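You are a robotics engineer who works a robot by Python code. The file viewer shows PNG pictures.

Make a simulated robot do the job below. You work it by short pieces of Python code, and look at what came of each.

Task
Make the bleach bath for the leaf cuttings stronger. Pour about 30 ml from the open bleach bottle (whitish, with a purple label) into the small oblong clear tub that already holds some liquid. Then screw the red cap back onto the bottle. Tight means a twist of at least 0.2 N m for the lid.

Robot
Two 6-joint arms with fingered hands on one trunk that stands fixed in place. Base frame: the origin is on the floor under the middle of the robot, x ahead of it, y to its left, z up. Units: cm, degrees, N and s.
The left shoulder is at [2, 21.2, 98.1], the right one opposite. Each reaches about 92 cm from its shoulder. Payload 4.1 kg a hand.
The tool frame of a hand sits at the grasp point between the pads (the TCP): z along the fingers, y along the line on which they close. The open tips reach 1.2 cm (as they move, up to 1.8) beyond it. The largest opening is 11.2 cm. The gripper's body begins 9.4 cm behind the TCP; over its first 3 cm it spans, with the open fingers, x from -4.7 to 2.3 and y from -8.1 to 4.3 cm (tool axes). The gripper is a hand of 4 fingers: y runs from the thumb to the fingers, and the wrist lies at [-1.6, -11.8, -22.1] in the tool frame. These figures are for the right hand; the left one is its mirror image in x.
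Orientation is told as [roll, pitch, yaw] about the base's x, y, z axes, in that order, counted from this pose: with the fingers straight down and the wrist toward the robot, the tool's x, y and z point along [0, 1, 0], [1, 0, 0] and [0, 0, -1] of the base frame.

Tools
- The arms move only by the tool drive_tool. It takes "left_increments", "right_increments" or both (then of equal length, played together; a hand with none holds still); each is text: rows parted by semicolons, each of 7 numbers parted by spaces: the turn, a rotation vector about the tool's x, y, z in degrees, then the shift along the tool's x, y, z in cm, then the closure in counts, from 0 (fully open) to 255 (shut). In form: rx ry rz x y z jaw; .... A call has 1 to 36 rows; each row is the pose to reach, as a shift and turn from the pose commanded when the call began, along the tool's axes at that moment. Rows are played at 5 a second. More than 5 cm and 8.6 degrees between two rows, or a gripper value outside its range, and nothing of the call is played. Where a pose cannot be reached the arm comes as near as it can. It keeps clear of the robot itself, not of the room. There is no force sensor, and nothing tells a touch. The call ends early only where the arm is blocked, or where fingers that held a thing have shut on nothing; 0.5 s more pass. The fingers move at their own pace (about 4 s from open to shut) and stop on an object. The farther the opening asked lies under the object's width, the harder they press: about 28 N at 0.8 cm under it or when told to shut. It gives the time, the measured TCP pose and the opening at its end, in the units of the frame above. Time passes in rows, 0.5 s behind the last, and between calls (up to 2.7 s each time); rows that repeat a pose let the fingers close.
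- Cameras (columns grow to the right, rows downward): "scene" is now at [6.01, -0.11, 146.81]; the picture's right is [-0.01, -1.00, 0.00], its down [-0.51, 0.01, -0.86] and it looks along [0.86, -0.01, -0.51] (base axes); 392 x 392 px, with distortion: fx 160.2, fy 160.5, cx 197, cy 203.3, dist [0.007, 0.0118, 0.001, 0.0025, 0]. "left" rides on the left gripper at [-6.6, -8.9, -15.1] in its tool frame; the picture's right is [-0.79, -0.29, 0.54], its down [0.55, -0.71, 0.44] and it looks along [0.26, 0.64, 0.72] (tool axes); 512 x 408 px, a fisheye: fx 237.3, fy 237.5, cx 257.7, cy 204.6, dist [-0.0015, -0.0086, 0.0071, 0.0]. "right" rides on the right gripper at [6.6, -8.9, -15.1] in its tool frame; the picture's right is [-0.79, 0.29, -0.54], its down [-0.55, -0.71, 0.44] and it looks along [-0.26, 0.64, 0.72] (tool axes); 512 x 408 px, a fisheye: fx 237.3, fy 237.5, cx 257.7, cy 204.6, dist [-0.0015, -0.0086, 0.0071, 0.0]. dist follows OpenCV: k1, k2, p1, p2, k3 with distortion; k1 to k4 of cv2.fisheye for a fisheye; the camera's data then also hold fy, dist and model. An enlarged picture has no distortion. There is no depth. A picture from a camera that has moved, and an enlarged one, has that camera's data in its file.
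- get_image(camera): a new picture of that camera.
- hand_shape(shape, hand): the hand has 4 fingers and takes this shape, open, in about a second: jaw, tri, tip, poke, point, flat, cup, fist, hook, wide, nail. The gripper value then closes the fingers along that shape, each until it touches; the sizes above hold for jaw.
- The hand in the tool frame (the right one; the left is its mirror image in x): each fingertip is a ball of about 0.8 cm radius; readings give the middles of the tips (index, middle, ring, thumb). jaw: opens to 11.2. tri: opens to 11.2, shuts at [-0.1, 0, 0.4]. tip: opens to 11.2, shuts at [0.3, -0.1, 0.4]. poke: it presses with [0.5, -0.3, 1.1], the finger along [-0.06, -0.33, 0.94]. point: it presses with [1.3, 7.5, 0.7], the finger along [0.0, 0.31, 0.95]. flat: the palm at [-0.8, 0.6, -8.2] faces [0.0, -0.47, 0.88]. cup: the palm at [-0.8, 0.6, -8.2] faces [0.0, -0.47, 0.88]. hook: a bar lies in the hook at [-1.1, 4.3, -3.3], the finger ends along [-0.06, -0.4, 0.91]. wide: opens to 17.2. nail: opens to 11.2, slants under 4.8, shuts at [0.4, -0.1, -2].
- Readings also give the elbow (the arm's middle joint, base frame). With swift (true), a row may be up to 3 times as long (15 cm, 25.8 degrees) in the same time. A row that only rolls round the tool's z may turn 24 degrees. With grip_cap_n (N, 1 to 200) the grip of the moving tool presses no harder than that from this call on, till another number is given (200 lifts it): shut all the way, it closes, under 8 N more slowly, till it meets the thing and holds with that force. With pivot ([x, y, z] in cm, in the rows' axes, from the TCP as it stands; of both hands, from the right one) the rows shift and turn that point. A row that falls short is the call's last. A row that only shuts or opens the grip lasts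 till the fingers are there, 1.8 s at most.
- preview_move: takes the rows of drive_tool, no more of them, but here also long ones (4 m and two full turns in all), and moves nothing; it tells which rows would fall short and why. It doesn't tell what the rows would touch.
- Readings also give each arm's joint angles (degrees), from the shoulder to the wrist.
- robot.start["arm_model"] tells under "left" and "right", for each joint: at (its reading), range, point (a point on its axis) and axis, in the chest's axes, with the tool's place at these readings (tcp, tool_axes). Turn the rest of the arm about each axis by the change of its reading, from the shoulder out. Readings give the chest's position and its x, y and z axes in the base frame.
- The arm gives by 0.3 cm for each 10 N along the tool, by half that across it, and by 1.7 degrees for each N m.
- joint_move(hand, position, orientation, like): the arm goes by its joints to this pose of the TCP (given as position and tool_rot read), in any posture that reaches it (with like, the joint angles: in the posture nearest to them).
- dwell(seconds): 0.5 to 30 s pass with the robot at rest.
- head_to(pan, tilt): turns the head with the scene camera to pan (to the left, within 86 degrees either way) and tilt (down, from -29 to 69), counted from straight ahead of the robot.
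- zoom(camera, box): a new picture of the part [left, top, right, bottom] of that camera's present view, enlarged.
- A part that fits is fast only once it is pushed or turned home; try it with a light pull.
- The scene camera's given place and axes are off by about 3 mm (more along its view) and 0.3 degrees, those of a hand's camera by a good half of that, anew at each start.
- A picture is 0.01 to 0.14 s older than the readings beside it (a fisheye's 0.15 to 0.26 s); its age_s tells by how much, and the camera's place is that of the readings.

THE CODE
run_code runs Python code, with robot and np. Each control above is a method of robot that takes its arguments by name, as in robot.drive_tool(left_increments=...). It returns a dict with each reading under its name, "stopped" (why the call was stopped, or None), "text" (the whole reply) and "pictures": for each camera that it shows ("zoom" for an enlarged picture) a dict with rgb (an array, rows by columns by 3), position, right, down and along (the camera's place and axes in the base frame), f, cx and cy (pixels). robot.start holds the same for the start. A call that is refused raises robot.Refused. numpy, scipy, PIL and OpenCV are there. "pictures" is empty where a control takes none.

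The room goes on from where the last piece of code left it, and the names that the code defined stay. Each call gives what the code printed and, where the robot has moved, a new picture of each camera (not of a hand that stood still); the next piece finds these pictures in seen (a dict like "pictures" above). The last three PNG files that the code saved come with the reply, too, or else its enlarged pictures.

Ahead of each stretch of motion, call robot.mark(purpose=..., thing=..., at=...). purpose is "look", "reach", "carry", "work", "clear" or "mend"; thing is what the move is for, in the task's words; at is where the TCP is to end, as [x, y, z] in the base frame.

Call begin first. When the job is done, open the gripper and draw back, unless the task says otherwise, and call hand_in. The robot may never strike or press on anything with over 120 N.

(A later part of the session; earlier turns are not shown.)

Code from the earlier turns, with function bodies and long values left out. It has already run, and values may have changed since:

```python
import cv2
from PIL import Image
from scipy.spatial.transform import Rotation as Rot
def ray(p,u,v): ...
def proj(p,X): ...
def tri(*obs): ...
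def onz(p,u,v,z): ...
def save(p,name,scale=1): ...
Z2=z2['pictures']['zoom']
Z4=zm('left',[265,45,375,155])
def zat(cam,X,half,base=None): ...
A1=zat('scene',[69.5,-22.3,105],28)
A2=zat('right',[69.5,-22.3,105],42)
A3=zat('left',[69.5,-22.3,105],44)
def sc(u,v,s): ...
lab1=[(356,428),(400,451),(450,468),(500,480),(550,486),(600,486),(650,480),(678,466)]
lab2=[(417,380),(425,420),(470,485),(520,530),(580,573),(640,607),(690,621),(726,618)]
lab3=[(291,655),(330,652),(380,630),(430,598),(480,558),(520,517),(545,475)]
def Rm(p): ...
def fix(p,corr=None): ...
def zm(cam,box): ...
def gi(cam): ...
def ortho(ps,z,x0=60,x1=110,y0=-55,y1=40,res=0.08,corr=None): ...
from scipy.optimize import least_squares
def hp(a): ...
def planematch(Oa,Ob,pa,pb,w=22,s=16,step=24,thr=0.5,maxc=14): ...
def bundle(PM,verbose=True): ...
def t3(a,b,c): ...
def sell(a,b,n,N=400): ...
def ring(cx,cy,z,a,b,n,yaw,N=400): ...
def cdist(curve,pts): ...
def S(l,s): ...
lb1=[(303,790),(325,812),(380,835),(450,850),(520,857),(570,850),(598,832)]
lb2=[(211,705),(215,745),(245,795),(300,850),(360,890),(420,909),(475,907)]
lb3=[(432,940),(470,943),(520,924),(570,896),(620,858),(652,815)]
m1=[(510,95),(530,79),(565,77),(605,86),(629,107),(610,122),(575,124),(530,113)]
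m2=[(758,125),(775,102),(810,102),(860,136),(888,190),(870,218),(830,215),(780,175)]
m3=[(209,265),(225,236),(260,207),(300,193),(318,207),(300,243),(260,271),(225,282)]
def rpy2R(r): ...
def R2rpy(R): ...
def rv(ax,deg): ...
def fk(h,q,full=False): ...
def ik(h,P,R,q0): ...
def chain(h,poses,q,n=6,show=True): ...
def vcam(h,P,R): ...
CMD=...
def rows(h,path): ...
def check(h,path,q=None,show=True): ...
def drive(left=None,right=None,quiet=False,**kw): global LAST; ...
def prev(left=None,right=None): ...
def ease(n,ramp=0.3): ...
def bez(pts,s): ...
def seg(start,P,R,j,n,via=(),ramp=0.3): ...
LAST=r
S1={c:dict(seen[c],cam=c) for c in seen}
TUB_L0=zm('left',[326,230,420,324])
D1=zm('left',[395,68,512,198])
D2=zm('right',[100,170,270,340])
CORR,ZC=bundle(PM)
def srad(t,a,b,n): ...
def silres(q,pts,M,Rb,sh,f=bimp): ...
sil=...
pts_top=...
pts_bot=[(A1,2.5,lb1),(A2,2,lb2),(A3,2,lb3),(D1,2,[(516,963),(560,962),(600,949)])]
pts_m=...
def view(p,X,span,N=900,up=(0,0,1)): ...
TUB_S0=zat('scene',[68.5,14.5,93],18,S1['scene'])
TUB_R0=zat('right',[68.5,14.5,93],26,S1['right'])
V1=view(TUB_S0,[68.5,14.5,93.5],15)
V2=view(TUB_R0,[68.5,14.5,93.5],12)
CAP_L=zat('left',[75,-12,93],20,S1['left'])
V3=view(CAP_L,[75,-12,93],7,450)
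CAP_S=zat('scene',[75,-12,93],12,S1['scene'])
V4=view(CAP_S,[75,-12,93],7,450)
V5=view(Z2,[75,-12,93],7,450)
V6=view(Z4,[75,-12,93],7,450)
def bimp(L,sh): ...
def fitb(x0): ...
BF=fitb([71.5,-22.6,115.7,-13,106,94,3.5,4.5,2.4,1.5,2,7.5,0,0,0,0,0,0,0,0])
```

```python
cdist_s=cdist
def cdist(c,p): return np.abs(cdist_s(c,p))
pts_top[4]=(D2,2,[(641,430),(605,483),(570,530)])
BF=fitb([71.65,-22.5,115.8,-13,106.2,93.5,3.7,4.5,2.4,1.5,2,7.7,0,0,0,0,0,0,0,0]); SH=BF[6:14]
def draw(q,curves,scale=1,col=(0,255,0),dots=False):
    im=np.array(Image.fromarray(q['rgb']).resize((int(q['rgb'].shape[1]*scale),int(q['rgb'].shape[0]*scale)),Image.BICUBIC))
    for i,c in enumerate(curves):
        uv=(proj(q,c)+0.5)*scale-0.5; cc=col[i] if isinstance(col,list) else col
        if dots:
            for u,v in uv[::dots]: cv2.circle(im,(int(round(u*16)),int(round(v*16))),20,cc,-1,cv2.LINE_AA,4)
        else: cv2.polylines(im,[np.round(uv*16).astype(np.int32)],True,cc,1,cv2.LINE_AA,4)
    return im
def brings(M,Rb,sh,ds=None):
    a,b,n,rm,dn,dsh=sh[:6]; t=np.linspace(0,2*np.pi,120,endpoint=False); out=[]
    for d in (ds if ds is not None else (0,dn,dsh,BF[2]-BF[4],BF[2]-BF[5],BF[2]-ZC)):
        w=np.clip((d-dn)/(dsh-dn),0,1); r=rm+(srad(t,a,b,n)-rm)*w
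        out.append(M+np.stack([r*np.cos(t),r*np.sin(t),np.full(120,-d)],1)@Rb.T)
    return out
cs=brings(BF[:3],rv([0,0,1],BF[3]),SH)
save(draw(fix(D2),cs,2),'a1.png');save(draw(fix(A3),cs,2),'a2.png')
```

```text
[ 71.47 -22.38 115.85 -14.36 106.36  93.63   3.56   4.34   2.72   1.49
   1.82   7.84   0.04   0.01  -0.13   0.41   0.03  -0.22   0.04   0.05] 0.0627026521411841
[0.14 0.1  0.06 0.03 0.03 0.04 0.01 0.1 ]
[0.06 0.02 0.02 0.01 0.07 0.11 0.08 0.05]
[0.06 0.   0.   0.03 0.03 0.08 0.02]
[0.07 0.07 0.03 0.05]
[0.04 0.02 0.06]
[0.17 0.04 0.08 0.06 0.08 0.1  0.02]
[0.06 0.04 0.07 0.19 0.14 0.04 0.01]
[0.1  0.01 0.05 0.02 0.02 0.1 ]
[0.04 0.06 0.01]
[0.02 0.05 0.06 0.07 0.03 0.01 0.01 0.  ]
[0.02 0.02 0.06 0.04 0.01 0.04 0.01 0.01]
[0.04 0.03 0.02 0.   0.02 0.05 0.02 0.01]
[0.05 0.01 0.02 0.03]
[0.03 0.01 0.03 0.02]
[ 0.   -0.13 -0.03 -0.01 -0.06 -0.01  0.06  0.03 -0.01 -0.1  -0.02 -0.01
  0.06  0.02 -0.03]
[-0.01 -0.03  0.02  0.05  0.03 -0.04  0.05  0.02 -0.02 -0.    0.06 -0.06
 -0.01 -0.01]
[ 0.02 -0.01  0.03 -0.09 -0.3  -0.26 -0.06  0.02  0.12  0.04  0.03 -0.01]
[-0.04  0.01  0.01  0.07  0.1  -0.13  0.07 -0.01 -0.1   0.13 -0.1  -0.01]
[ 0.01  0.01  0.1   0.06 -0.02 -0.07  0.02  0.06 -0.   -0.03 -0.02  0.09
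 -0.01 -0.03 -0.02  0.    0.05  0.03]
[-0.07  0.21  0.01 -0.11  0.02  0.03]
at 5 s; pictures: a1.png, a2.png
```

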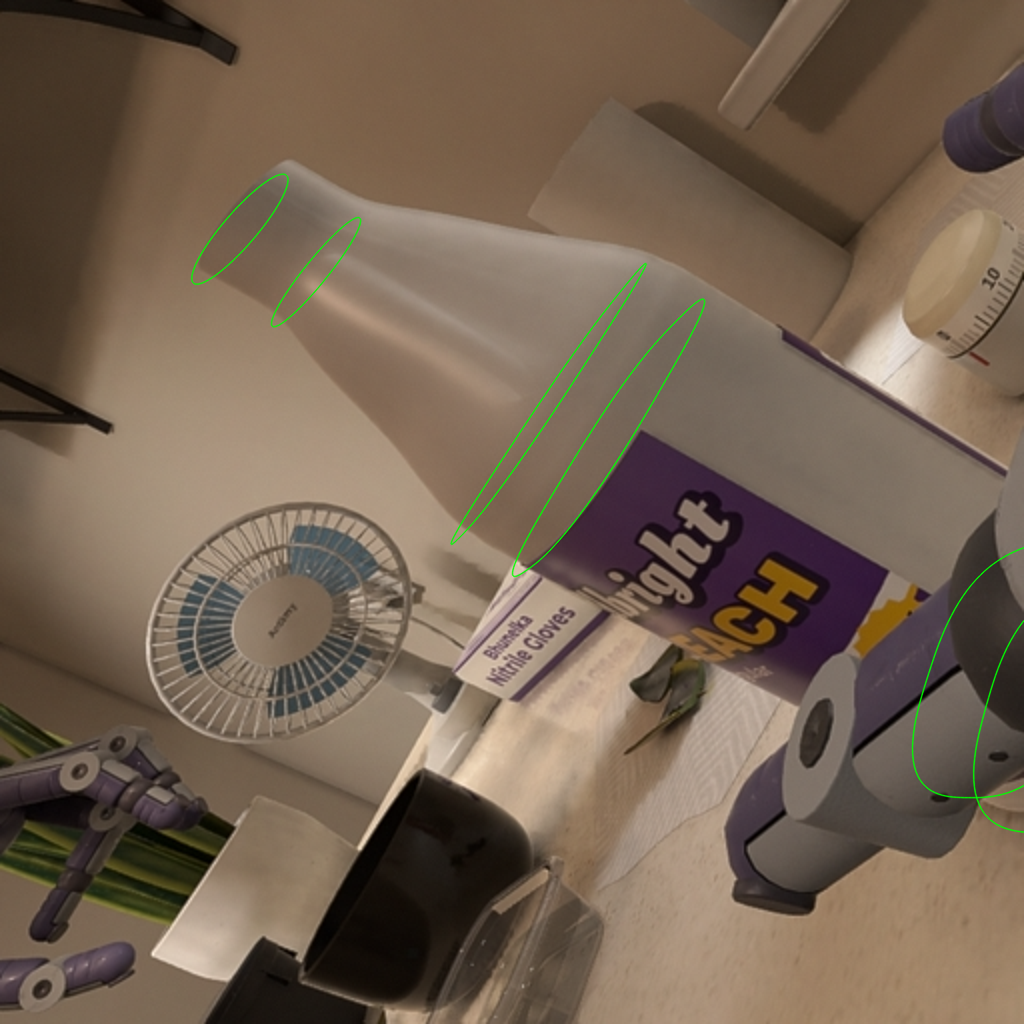

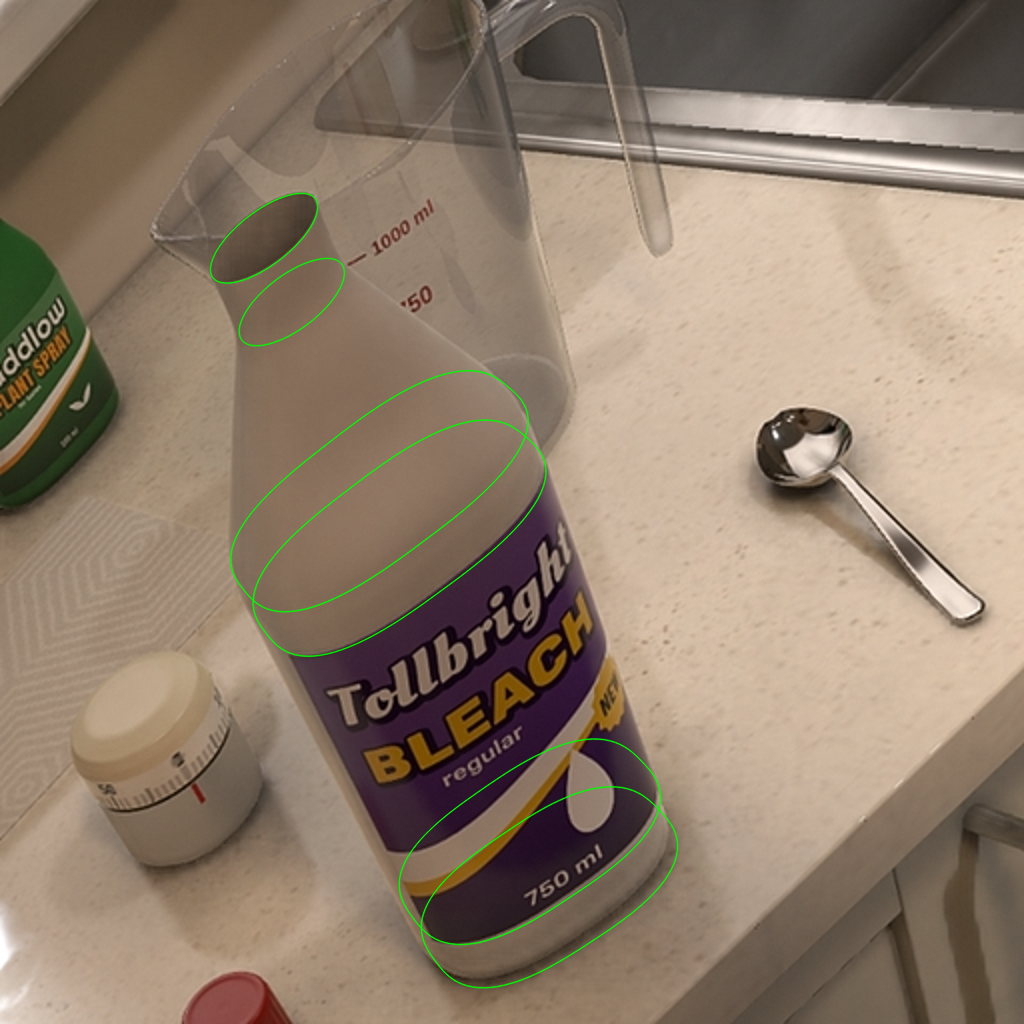

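```python
def rrect(cx,cy,z,a,b,r,yaw,N=16):
    P=[]
    for k,(sx,sy) in enumerate(((1,1),(-1,1),(-1,-1),(1,-1))):
        t=np.linspace(0,np.pi/2,N)+k*np.pi/2; P.append(np.stack([sx*(a-r)+r*np.cos(t),sy*(b-r)+r*np.sin(t),np.zeros(N)],1))
    return np.vstack(P)@rv([0,0,1],yaw).T+[cx,cy,z]
TP={'L':(fix(TUB_L0),2,[(85,410),(130,358),(200,293),(280,226),(345,178),(400,155),(450,149),(510,162),(600,205),(700,255),(760,303)],
 [(97,445),(115,510),(170,570),(250,645),(320,682),(390,692),(450,680),(500,640),(580,565),(660,485),(730,410),(752,360)],
 [(143,508),(165,468),(210,425),(280,360),(345,305),(390,274),(440,254),(490,262),(560,295),(630,335),(680,375),(698,420),(685,458)]),
'S':(V1,1,[(75,330),(105,260),(160,218),(240,204),(400,218),(550,234),(680,250),(745,285)],[(85,415),(115,455),(180,477),(400,497),(600,516),(680,505),(725,460)],
 [(128,440),(145,385),(180,348),(240,334),(350,341),(470,353),(600,366),(670,380),(708,410),(714,445)]),
'R':(V2,1,[(160,277),(230,255),(350,245),(520,236),(620,242),(680,262),(760,318),(840,372)],[(185,292),(230,345),(290,405),(350,428),(450,433),(600,424),(750,412),(808,395)],
 [(235,445),(280,505),(330,555),(380,582),(460,589),(600,579),(700,569),(760,550),(320,402),(420,393),(520,389),(600,398),(680,455),(750,510)])}
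def res(x):
    cx,cy,yaw,zr,a,b,r,wo,zl,wl,rl=x[:11]; out=[]
    for k,(q,s,l1,l2,l3) in TP.items():
        q=dict(q)
        if k=='R': q['position']=q['position']+x[11:14]
        kk=(np.array([cx,cy,zr])-q['position'])@q['along']/q['f']
        for l,c in ((l1,rrect(cx,cy,zr-0.05,a+wo,b+wo,r+wo,yaw)),(l2,rrect(cx,cy,zr,a,b,r,yaw)),(l3,rrect(cx,cy,zl,a-wl,b-wl,rl,yaw))):
            out.append(cdist_s(proj(q,c),S(l,s))*kk)
    return np.concatenate(out+[x[11:]*0.1])
s=least_squares(res,[68.6,15,0,95.3,3.5,5.3,1.5,0.4,93,0.3,1.3,0,0,0]); TF=s.x; print(TF,np.std(s.fun))
cx,cy,yaw,zr,a,b,r,wo,zl,wl,rl=TF[:11]
print('liquid area',4*(a-wl)*(b-wl)-(4-np.pi)*rl**2)
print('floor',np.array([rv([0,0,1],-yaw)@(onz(fix(TUB_L0),*sc(u,v,2),ZC+0.1)-[cx,cy,0]) for u,v in [(215,520),(300,440),(390,360),(440,338),(490,350),(600,418)]]))
cs=[rrect(cx,cy,zr,a,b,r,yaw),rrect(cx,cy,zl,a-wl,b-wl,rl,yaw)]
save(draw(fix(TUB_L0),cs,2),'a1.png');save(draw(V1,cs,1),'a2.png')
g=np.stack(np.meshgrid(np.arange(-3.9,4,0.1),np.arange(-4.65,4.7,0.1),-np.arange(0.05,24.3,0.1),indexing='ij'),-1).reshape(-1,3)
VOX=g[bimp(g,np.r_[SH[:6],0,0])<-0.08]; VOX=VOX+np.random.uniform(-.05,.05,VOX.shape); print('capacity',len(VOX)*1e-3)
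def vmax(th):
    t=np.radians(th); return ((VOX[:,2]*np.cos(t)-VOX[:,1]*np.sin(t))<-1.43*np.sin(t)).sum()*1e-3
print([(th,round(vmax(th))) for th in (40,45,50,55,60,63,66,69,72,75,78,80,82,84,86,88,90,92)])
```

```text
[68.89 15.13  3.58 94.96  3.42  5.47  2.27  0.42 92.9   0.55  1.77 -0.05
  0.8  -0.21] 0.0426813213349755
liquid area 53.98152331184079
floor [[ 2.11  2.68 91.46]
 [ 2.17  0.18 91.46]
 [ 2.17 -2.52 91.46]
 [ 1.85 -3.61 91.46]
 [ 1.06 -4.01 91.46]
 [-1.09 -4.01 91.46]]
capacity 1007.202
[(40, 999), (45, 997), (50, 993), (55, 983), (60, 963), (63, 946), (66, 923), (69, 893), (72, 852), (75, 795), (78, 709), (80, 642), (82, 572), (84, 502), (86, 432), (88, 364), (90, 295), (92, 228)]
at 5 s; pictures: a1.png, a2.png
```

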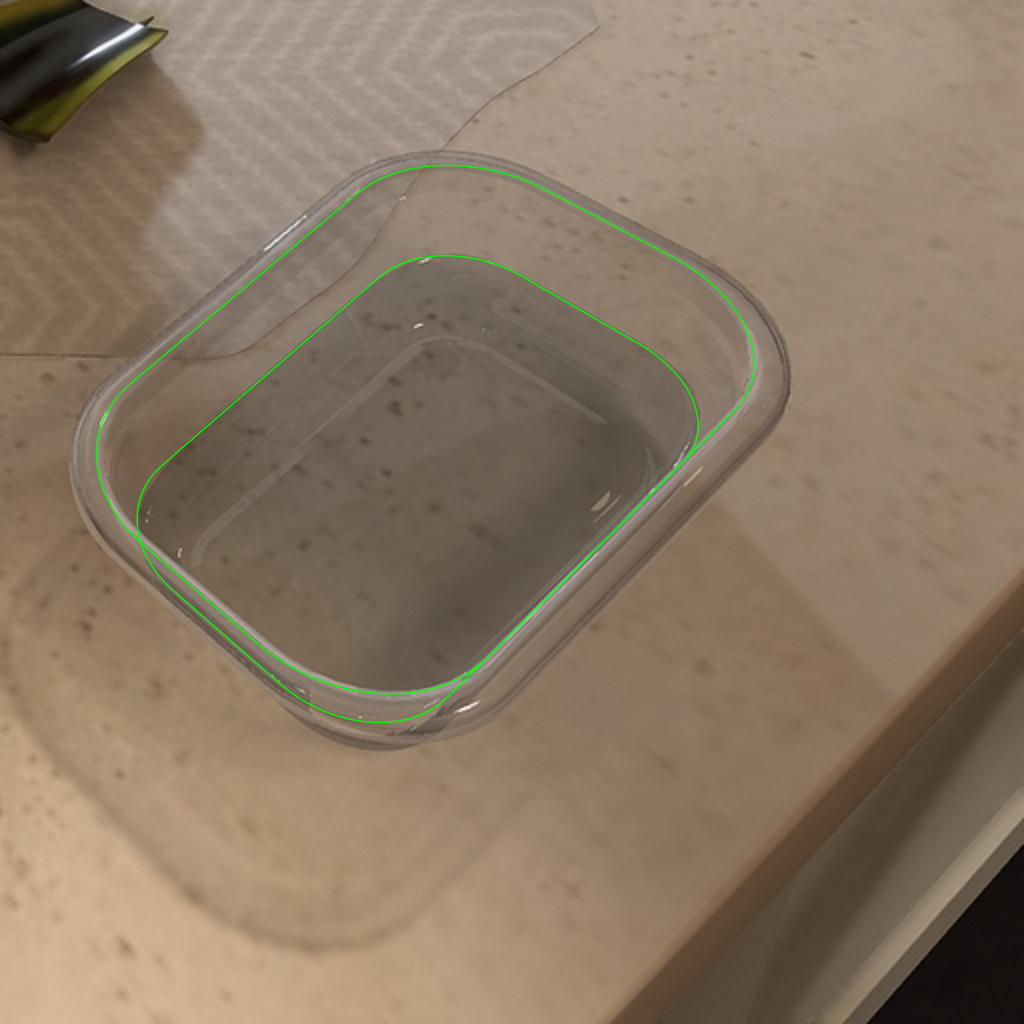

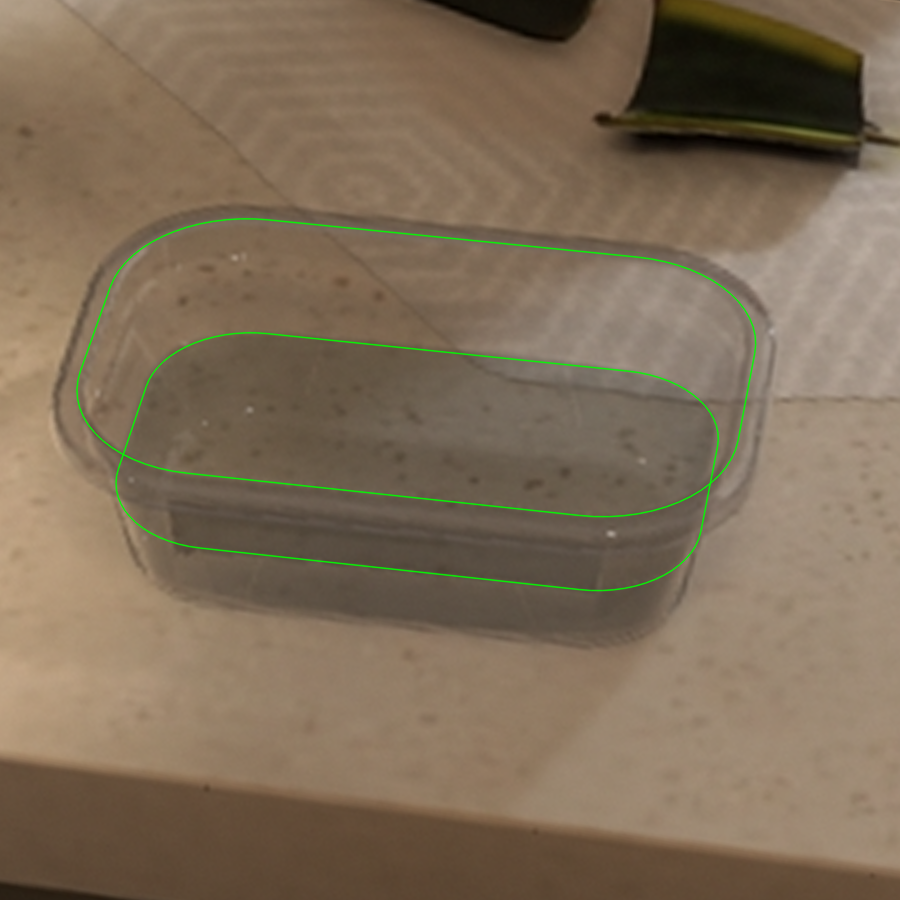

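```python
def jc(w): return 255*(1-w/11.2)
RG=rpy2R([90,0,-14]); PG=np.array([71.6,-22.55,100.7])+1.2*RG[:,2]
p=seg(CMD['right'],PG,RG,0,8,via=[PG-6*RG[:,2]],ramp=0.4)
p=[(P,R,j) for (P,R,_),j in zip(p,[0,0,0,0,8,18,30,42])]+[(PG,RG,255)]
check('right',p)
robot.mark(purpose='reach',thing='bleach bottle',at=PG.tolist())
r=drive(right=p); print(r['right_fingertips'])
E1=zm('right',[0,130,240,370]); E2=zat('scene',[70,-26,104],34)
save(E1,'a1.png',2); save(E2,'a2.png',2.5)
```

```text
right 9 rows; max step 2.26 cm 0.2 deg; ik err 0.00; max dq 2; min|j6| 54 end [ 18.  50.   0.  63.  92.  54. -36.]
t 9.0 right cmd [ 71.89 -21.39 100.7 ] [ 90.   0. -14.] is [71.71, -21.5, 100.87] [90.0, -0.3, -13.8] w 5.56
[[0.9, 3.83, 0.35], [-1.15, 3.82, 0.36], [-3.26, 3.88, -0.02], [0.03, -3.78, 0.26]]
at 9 s; pictures: scene, right, a1.png, a2.png
```

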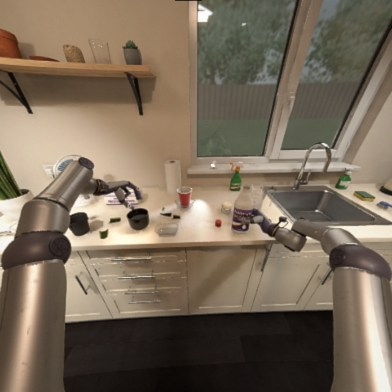

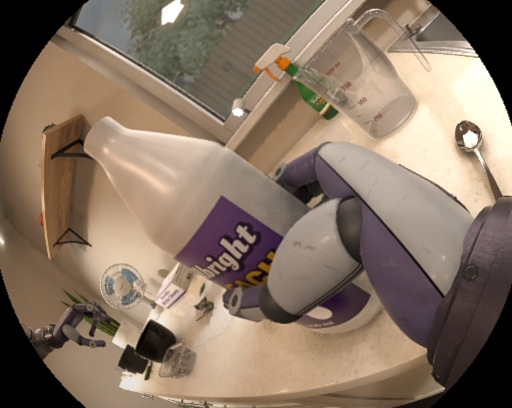

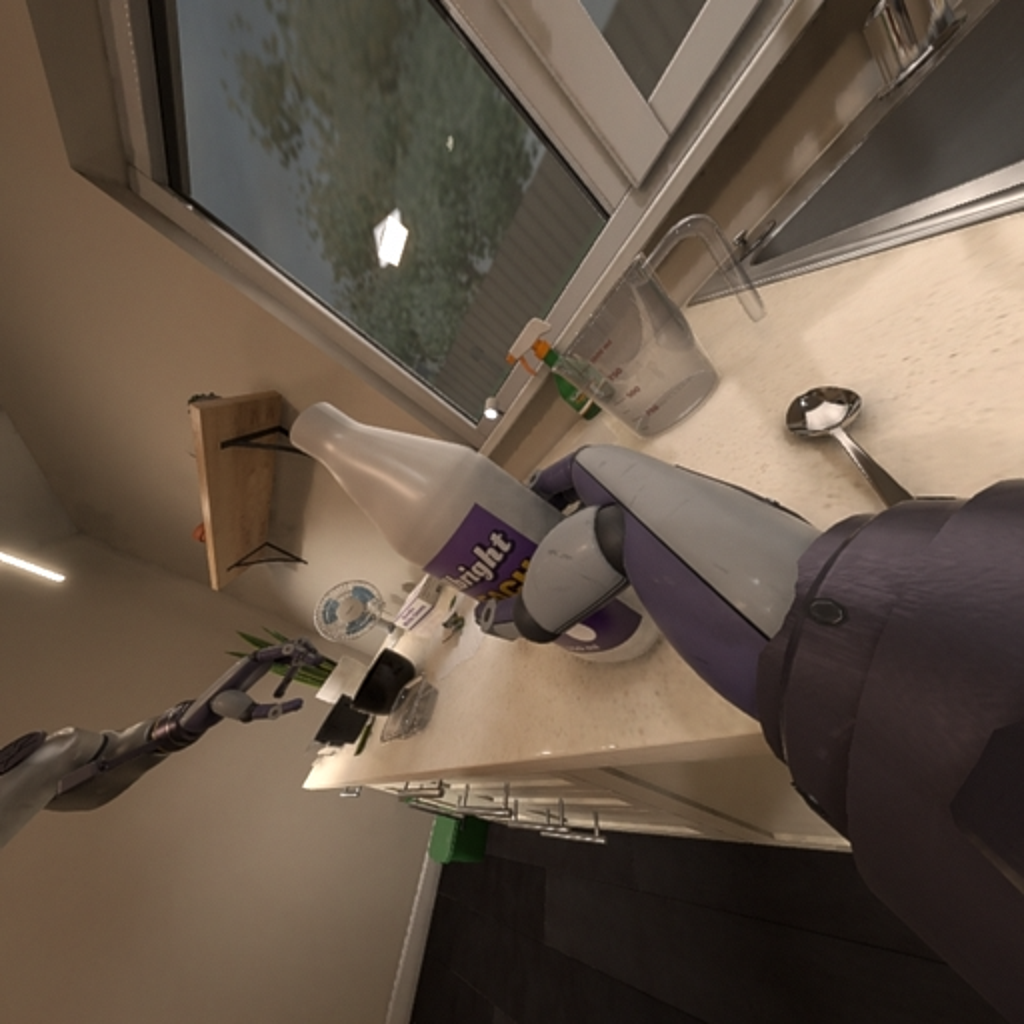

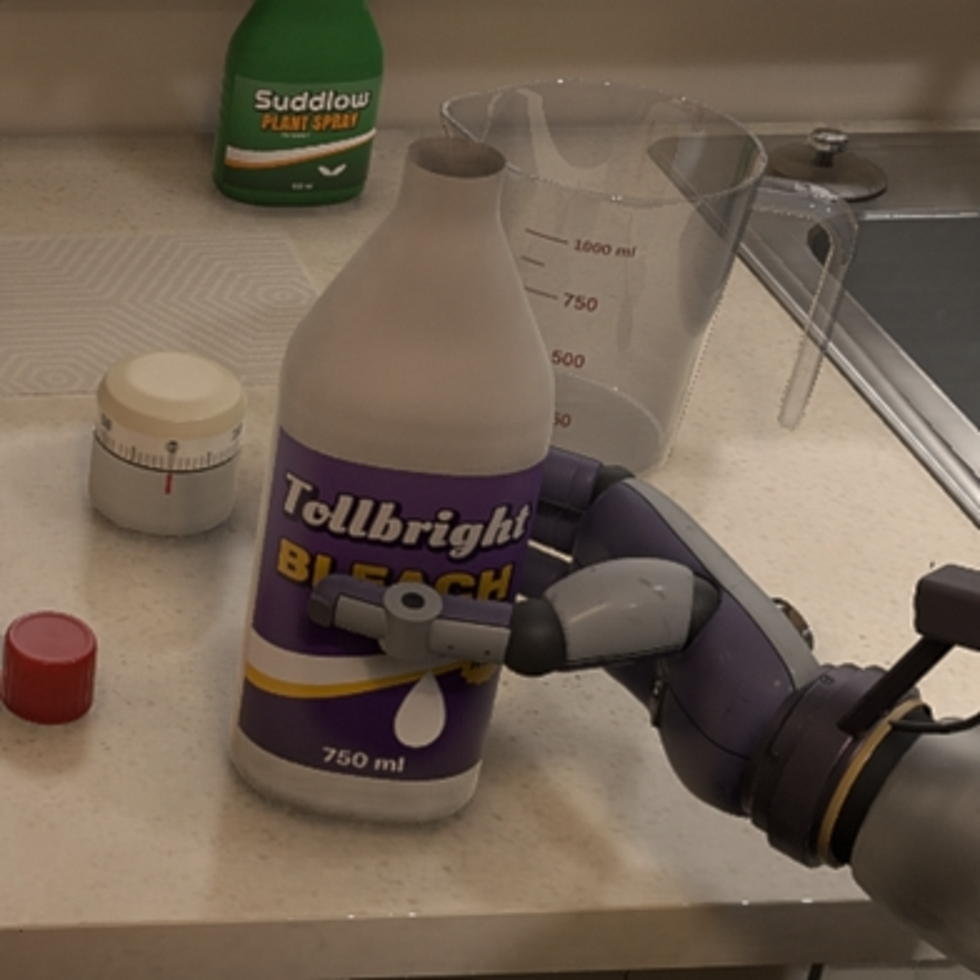

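```python
M0=np.array([71.55,-22.45,115.85])
G_R=zat('right',M0-[0,0,2],30); G_L=zat('left',M0-[0,0,2],14); G_S=zat('scene',M0-[0,0,2],16)
def panel(ps,X,span,curves=(),N=450,dots=4,up=(0,0,1)):
    vs=[view(p,X,span,N,up) for p in ps]; return vs,np.hstack([draw(v,curves,1,dots=dots) for v in vs])
cs=brings(M0,rv([0,0,1],BF[3]),SH)
vs,im=panel([G_R,G_L,G_S],M0-[0,0,1],6,cs); save(im,'a1.png')
vs2,im=panel([D2,D1,A1],M0-[0,0,1],6,cs); save(im,'a2.png')
G_L2=zat('left',M0-[0,0,14],44); G_Rfull=gi('right')
vs3,im=panel([G_Rfull,G_L2,E2],M0-[0,0,15],22,cs,N=500); save(im,'a3.png')
```

```text
at 9 s; pictures: a1.png, a2.png, a3.png
```

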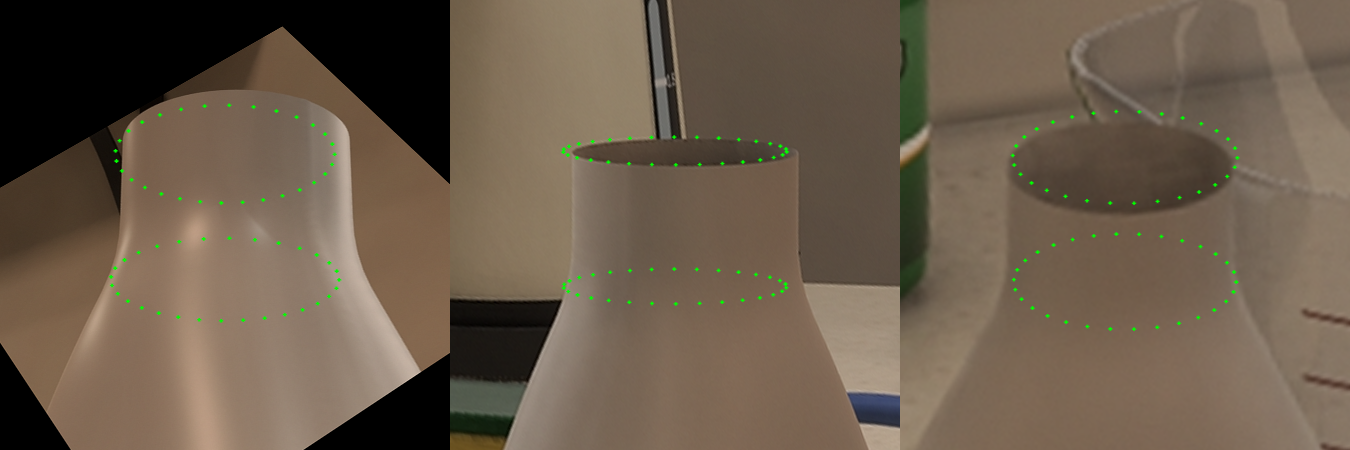

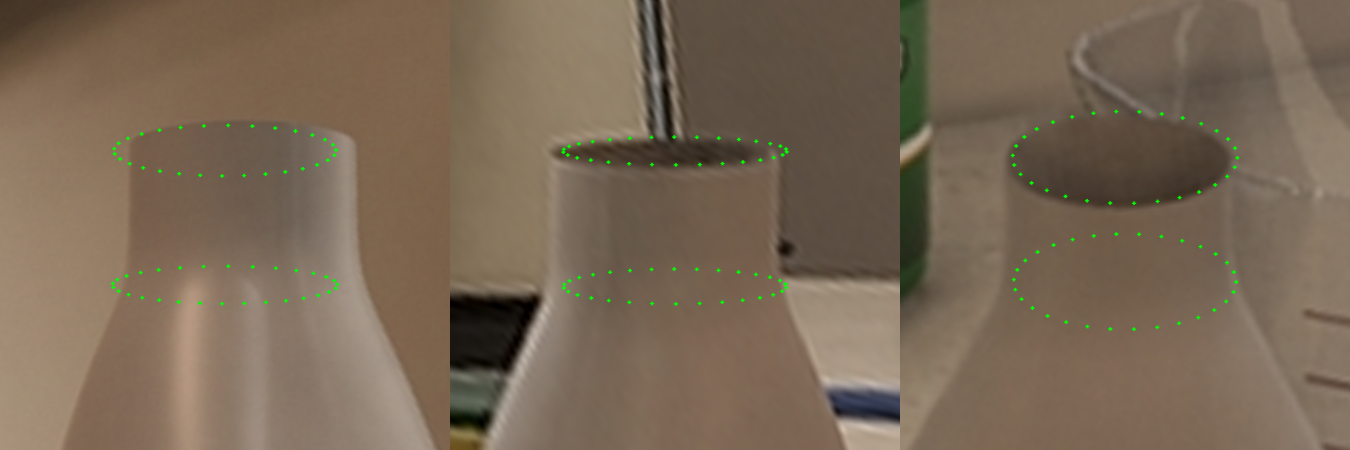

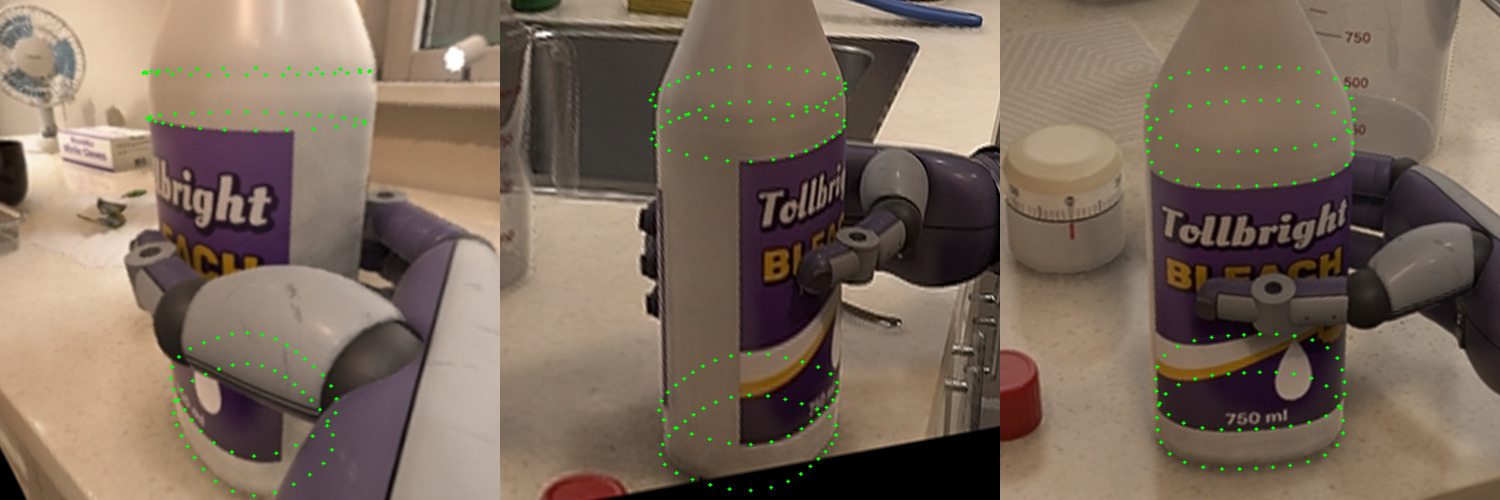

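```python
def meas(h,r=None):
    r=r or LAST; return np.array(r[h+'_position']),rpy2R(r[h+'_tool_rot'])
Pm=np.array([71.78,-21.46,100.8]); Rg=rpy2R([90,-0.15,-13.9])
MT=Rg.T@(np.array([71.45,-22.47,115.83])-Pm); RBT=Rg.T@rv([0,0,1],-14.2); print(MT)
LIP=MT+np.array([0,0,1.48])
def pourpose(th,lip,yaw):
    R=rpy2R([90-th,0,yaw]); return np.array(lip,float)-R@LIP,R
def bottle_of(P,R): return P+R@MT,R@RBT
def lowest(P,R):
    M,Rb=bottle_of(P,R); return np.vstack(brings(M,Rb,SH))[:,2].min()
SH0=np.r_[SH[:6],0,0]
def hits(cam,M,Rb,N=21):
    g=np.array([(x,y,0) for x in np.linspace(-1.4,1.4,N) for y in np.linspace(-1.4,1.4,N) if x*x+y*y<1.35**2]); o=Rb.T@(cam-M)
    d=g-o; d/=np.linalg.norm(d,axis=1)[:,None]; L=g[:,None]+np.arange(0,30,0.05)[None,:,None]*d[:,None]
    k=((bimp(L,SH0)>-0.05)|(L[...,2]<-24.3)).argmax(1); return L[np.arange(len(g)),k]@Rb.T+M
def vol(M,Rb,z): return ((VOX[::7]@Rb[2]+M[2])<z).sum()*7e-3
camL=fix(G_L)['position']; print(camL)
for yaw in (-5,0,5):
    for th in (55,60,65,70,75,80,84):
        P,R=pourpose(th,[68.9,13,105],yaw); P[2]+=ZC+1.8-lowest(P,R); M,Rb=bottle_of(P,R); H=hits(camL,M,Rb)
        print(yaw,th,'lip z',(P+R@LIP)[2].round(1),'visible fills',[round(vol(M,Rb,z)) for z in np.percentile(H[:,2],[3,30,97])],ik('right',P,R,[-22,41,0,74,-12,28,34])[0].round(0))
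```

```text
[15.03 -0.04 -1.06]
[ 56.96  31.16 122.79]
-5 55 lip z 109.5 visible fills [793, 929, 1007] [-22.  42.   0.  78. -17.  20.  46.]
-5 60 lip z 107.9 visible fills [689, 885, 1006] [-23.  42.   0.  79. -26.  23.  51.]
-5 65 lip z 106.1 visible fills [584, 849, 1001] [-24.  42.   0.  79. -33.  26.  56.]
-5 70 lip z 104.2 visible fills [548, 825, 980] [-24.  43.   0.  78. -39.  29.  59.]
-5 75 lip z 102.3 visible fills [557, 754, 931] [-25.  44.   0.  78. -44.  32.  61.]
-5 80 lip z 100.2 visible fills [524, 619, 832] [-26.  46.   0.  77. -48.  36.  62.]
-5 84 lip z 98.6 visible fills [456, 493, 697] [-27.  47.   0.  76. -51.  39.  63.]
0 55 lip z 109.5 visible fills [730, 866, 1007] [-21.  45.   0.  67.  -3.  28.  28.]
0 60 lip z 107.9 visible fills [611, 784, 1006] [-22.  45.   0.  68. -11.  29.  33.]
0 65 lip z 106.1 visible fills [480, 724, 1000] [-22.  46.   0.  69. -19.  31.  38.]
0 70 lip z 104.2 visible fills [376, 736, 974] [-23.  46.   0.  69. -27.  32.  42.]
0 75 lip z 102.3 visible fills [407, 728, 924] [-24.  47.   0.  70. -33.  34.  46.]
0 80 lip z 100.2 visible fills [466, 612, 821] [-25.  48.   0.  70. -40.  37.  49.]
0 84 lip z 98.6 visible fills [428, 490, 686] [-26.  49.   0.  70. -44.  39.  51.]
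5 55 lip z 109.5 visible fills [659, 792, 1007] [-19.  50.   0.  56.   5.  37.  16.]
5 60 lip z 107.9 visible fills [515, 687, 1006] [-20.  50.   0.  57.  -2.  37.  20.]
5 65 lip z 106.1 visible fills [371, 566, 999] [-21.  50.   0.  58.  -9.  38.  24.]
5 70 lip z 104.2 visible fills [293, 496, 967] [-22.  50.   0.  59. -16.  38.  27.]
5 75 lip z 102.3 visible fills [258, 640, 914] [-23.  51.   0.  60. -23.  39.  31.]
5 80 lip z 100.2 visible fills [380, 597, 803] [-24.  51.   0.  61. -31.  39.  35.]
5 84 lip z 98.6 visible fills [391, 485, 669] [-25.  52.   0.  62. -36.  40.  38.]
at 9 s; pictures: none, as the robot has not moved
```

```python
YAW=2
Pe,Re=pourpose(66,[68.9,12.8,105.9],YAW); print(Pe)
n=24; P0,Ra,_=CMD['right']; d=Rot.from_matrix(Re@Ra.T).as_rotvec(); p=[]
ss=ease(n,0.4)
for i,s in enumerate(ss):
    u=np.clip((i+1-2.5)/(n-2.5),0,1); sr=0.5-0.5*np.cos(np.pi*u)
    p.append((bez([P0,P0+[-1.5,0,9],Pe+[-1,-6,2.5],Pe],s),Rot.from_rotvec(d*sr).as_matrix()@Ra,255))
CAP0=np.array([75.44,-11.69,94.06])
def capdist(P,R):
    M,Rb=bottle_of(P,R); X=np.vstack(brings(M,Rb,SH,np.arange(8,24.6,1.5)))
    return np.hypot(np.maximum(0,np.hypot(*(X-CAP0)[:,:2].T)-1.75),np.maximum(0,X[:,2]-CAP0[2])).min()
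print(np.array([(lowest(P,R)-ZC,capdist(P,R)) for P,R,j in p]).T)
check('right',p); prev(right=p)
assert min(capdist(P,R) for P,R,j in p)>1.5
robot.mark(purpose='carry',thing='bleach bottle',at=Pe.tolist())
r=drive(right=p); print(r['right_fingertips'])
P,R=meas('right'); M,Rb=bottle_of(P,R); cs=brings(M,Rb,SH)
H_L=zat('left',M,26); H_R=zat('right',M,30); H_S=zat('scene',M-[0,3,3],26)
vs,im=panel([H_R,H_L,H_S],M,6,cs); save(im,'a1.png')
save(view(H_L,M,4)['rgb'],'a2.png'); save(draw(fix(H_S),cs,2.5,dots=4),'a3.png')
```

```text
[ 69.42  -1.09 100.17]
[[-0.    0.37  0.93  1.58  2.24  2.83  3.3   3.61  3.76  3.76  3.65  3.46
   3.22  2.96  2.69  2.44  2.23  2.07  1.97  1.93  1.92  1.94  1.96  1.97]
 [ 5.28  5.29  5.28  5.29  5.31  5.28  5.19  5.03  4.79  4.46  4.08  3.65
   3.2   2.74  2.3   1.93  1.69  1.61  1.65  1.77  1.91  2.04  2.12  2.15]]
right 24 rows; max step 1.69 cm 4.9 deg; ik err 0.00; max dq 9; min|j6| 28 end [-22.  47.   0.  64. -16.  34.  32.]
every row is in reach
right fingertips at the last pose, as now bent (base frame): [[73.2, 0.0, 100.1], [73.2, -1.8, 99.3], [73.4, -3.9, 98.8], [65.6, -1.1, 99.9]]
t 14.2 right cmd [ 69.42  -1.09 100.17] [24.  0.  2.] is [69.42, -1.05, 100.01] [23.9, -0.1, 1.9] w 5.47
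[[0.87, 3.73, 0.42], [-1.15, 3.82, 0.36], [-3.19, 3.82, 0.16], [0.01, -3.79, 0.24]]
at 14 s; pictures: scene, right, a1.png, a2.png, a3.png
```

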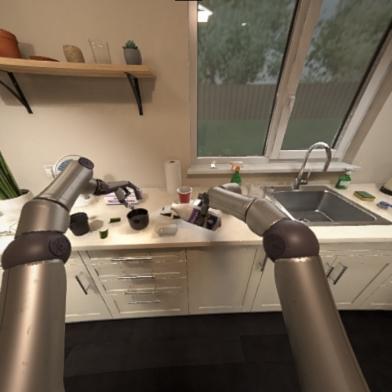

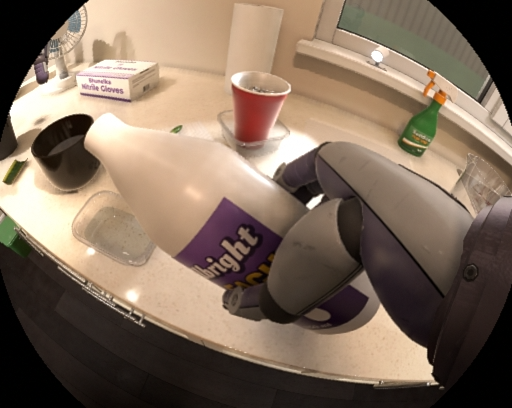

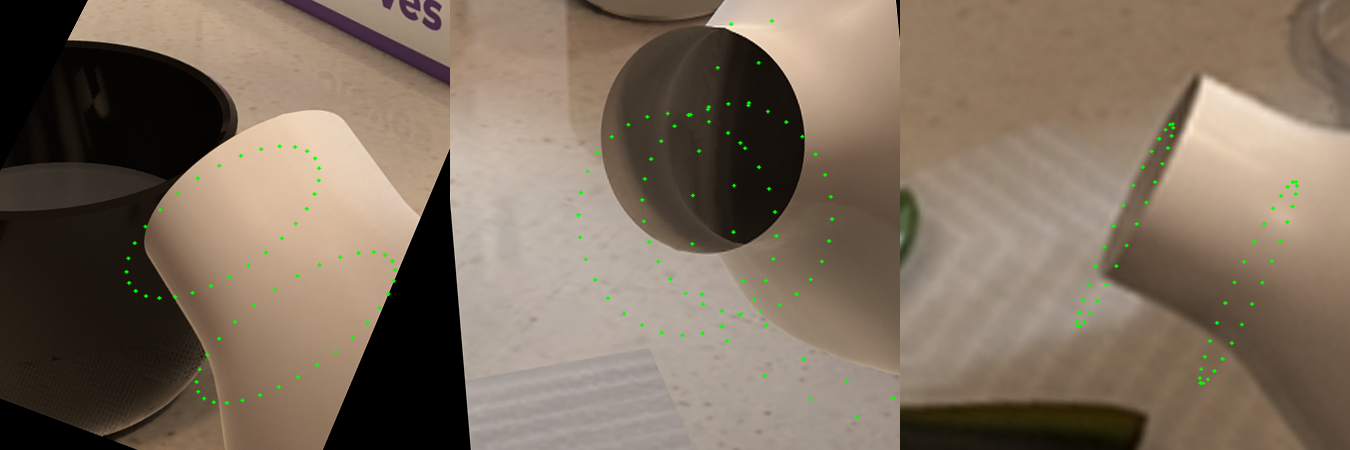

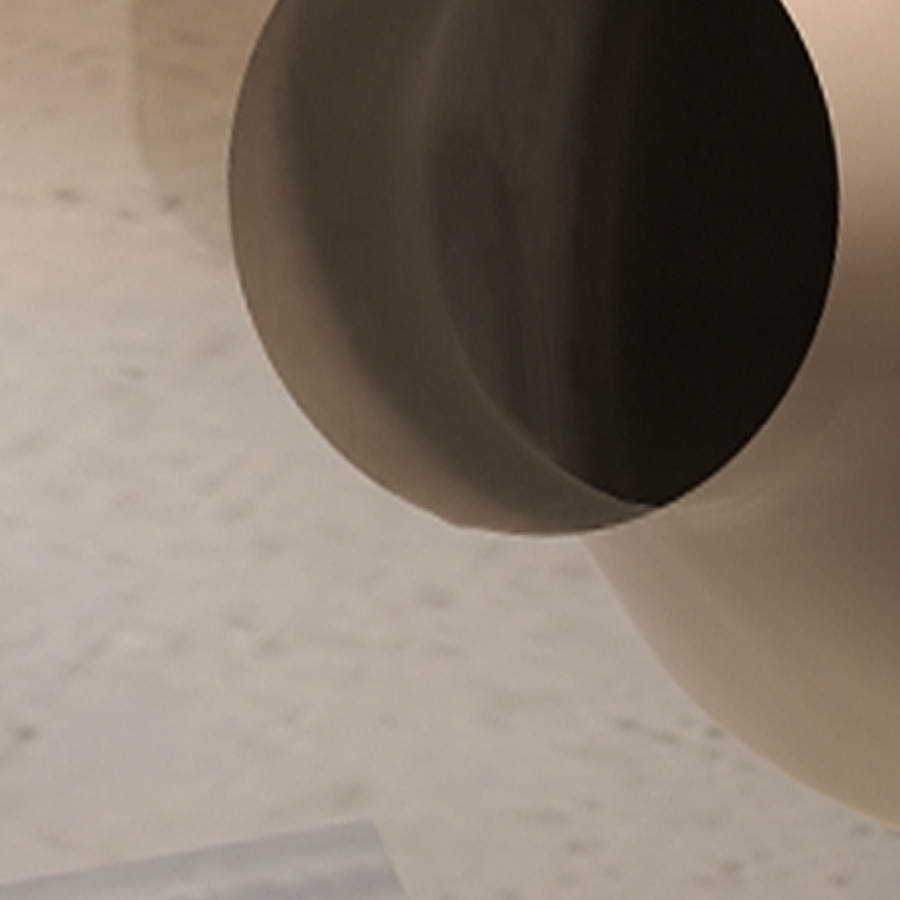

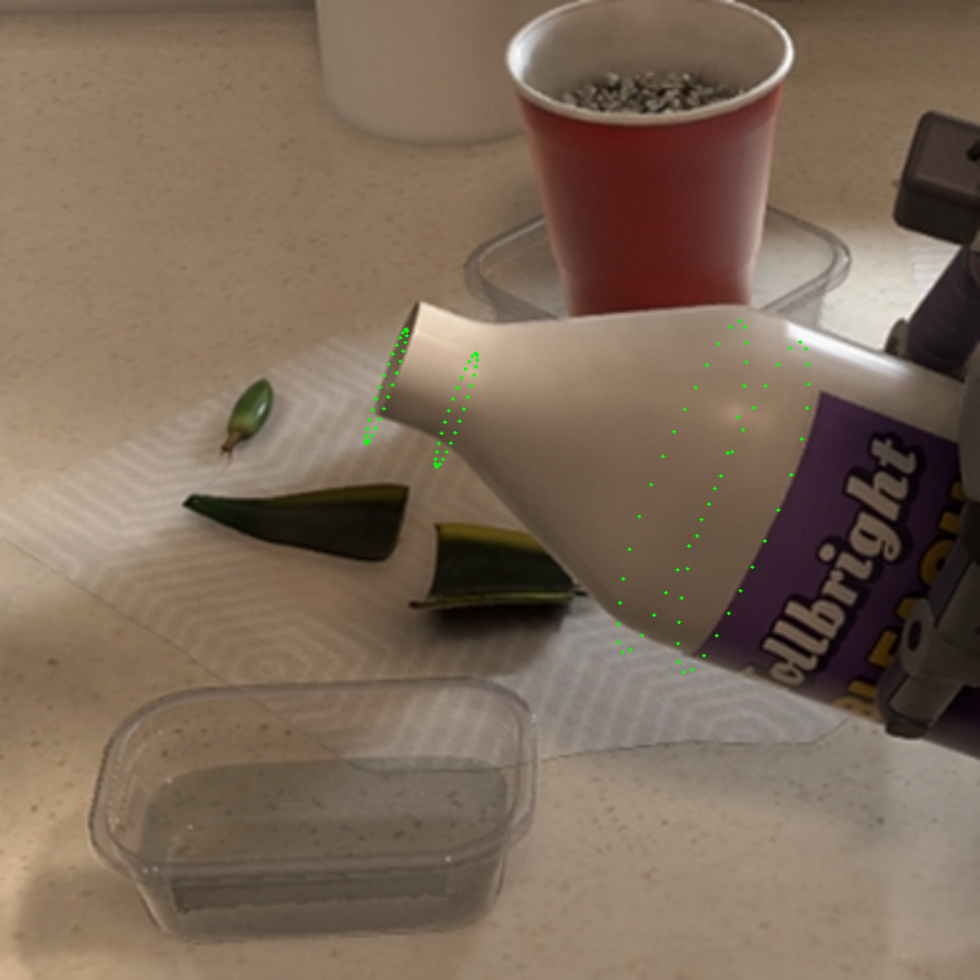

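```python
Mm,e=tri((vs[1],253,140),(vs[2],251,174)); print(Mm,e,M)
print('right ray',tri((vs[1],253,140),(vs[2],251,174),(vs[0],246,187)))
I1=zat('left',Mm,17); I2=zat('left',Mm+[-0.7,0,0],8)
v1=view(I1,Mm,3.6); a=v1['rgb']/255.; save((np.clip(a*1.3,0,1)**0.55*255).astype(np.uint8),'a1.png')
a=cv2.GaussianBlur(I2['rgb'].astype(np.float32),(0,0),2)/255; save((np.clip(a*1.5,0,1)**0.5*255).astype(np.uint8),'a2.png',2)
I3=zat('scene',P,34); save(draw(fix(I3),cs,2.5,dots=4),'a3.png')
```

```text
[ 68.72  11.82 108.13] [0.1, 0.1] [ 68.93  12.25 107.07]
right ray (array([ 68.85,  11.73, 108.01]), [0.12, 0.15, 0.11])
at 14 s; pictures: a1.png, a2.png, a3.png
```

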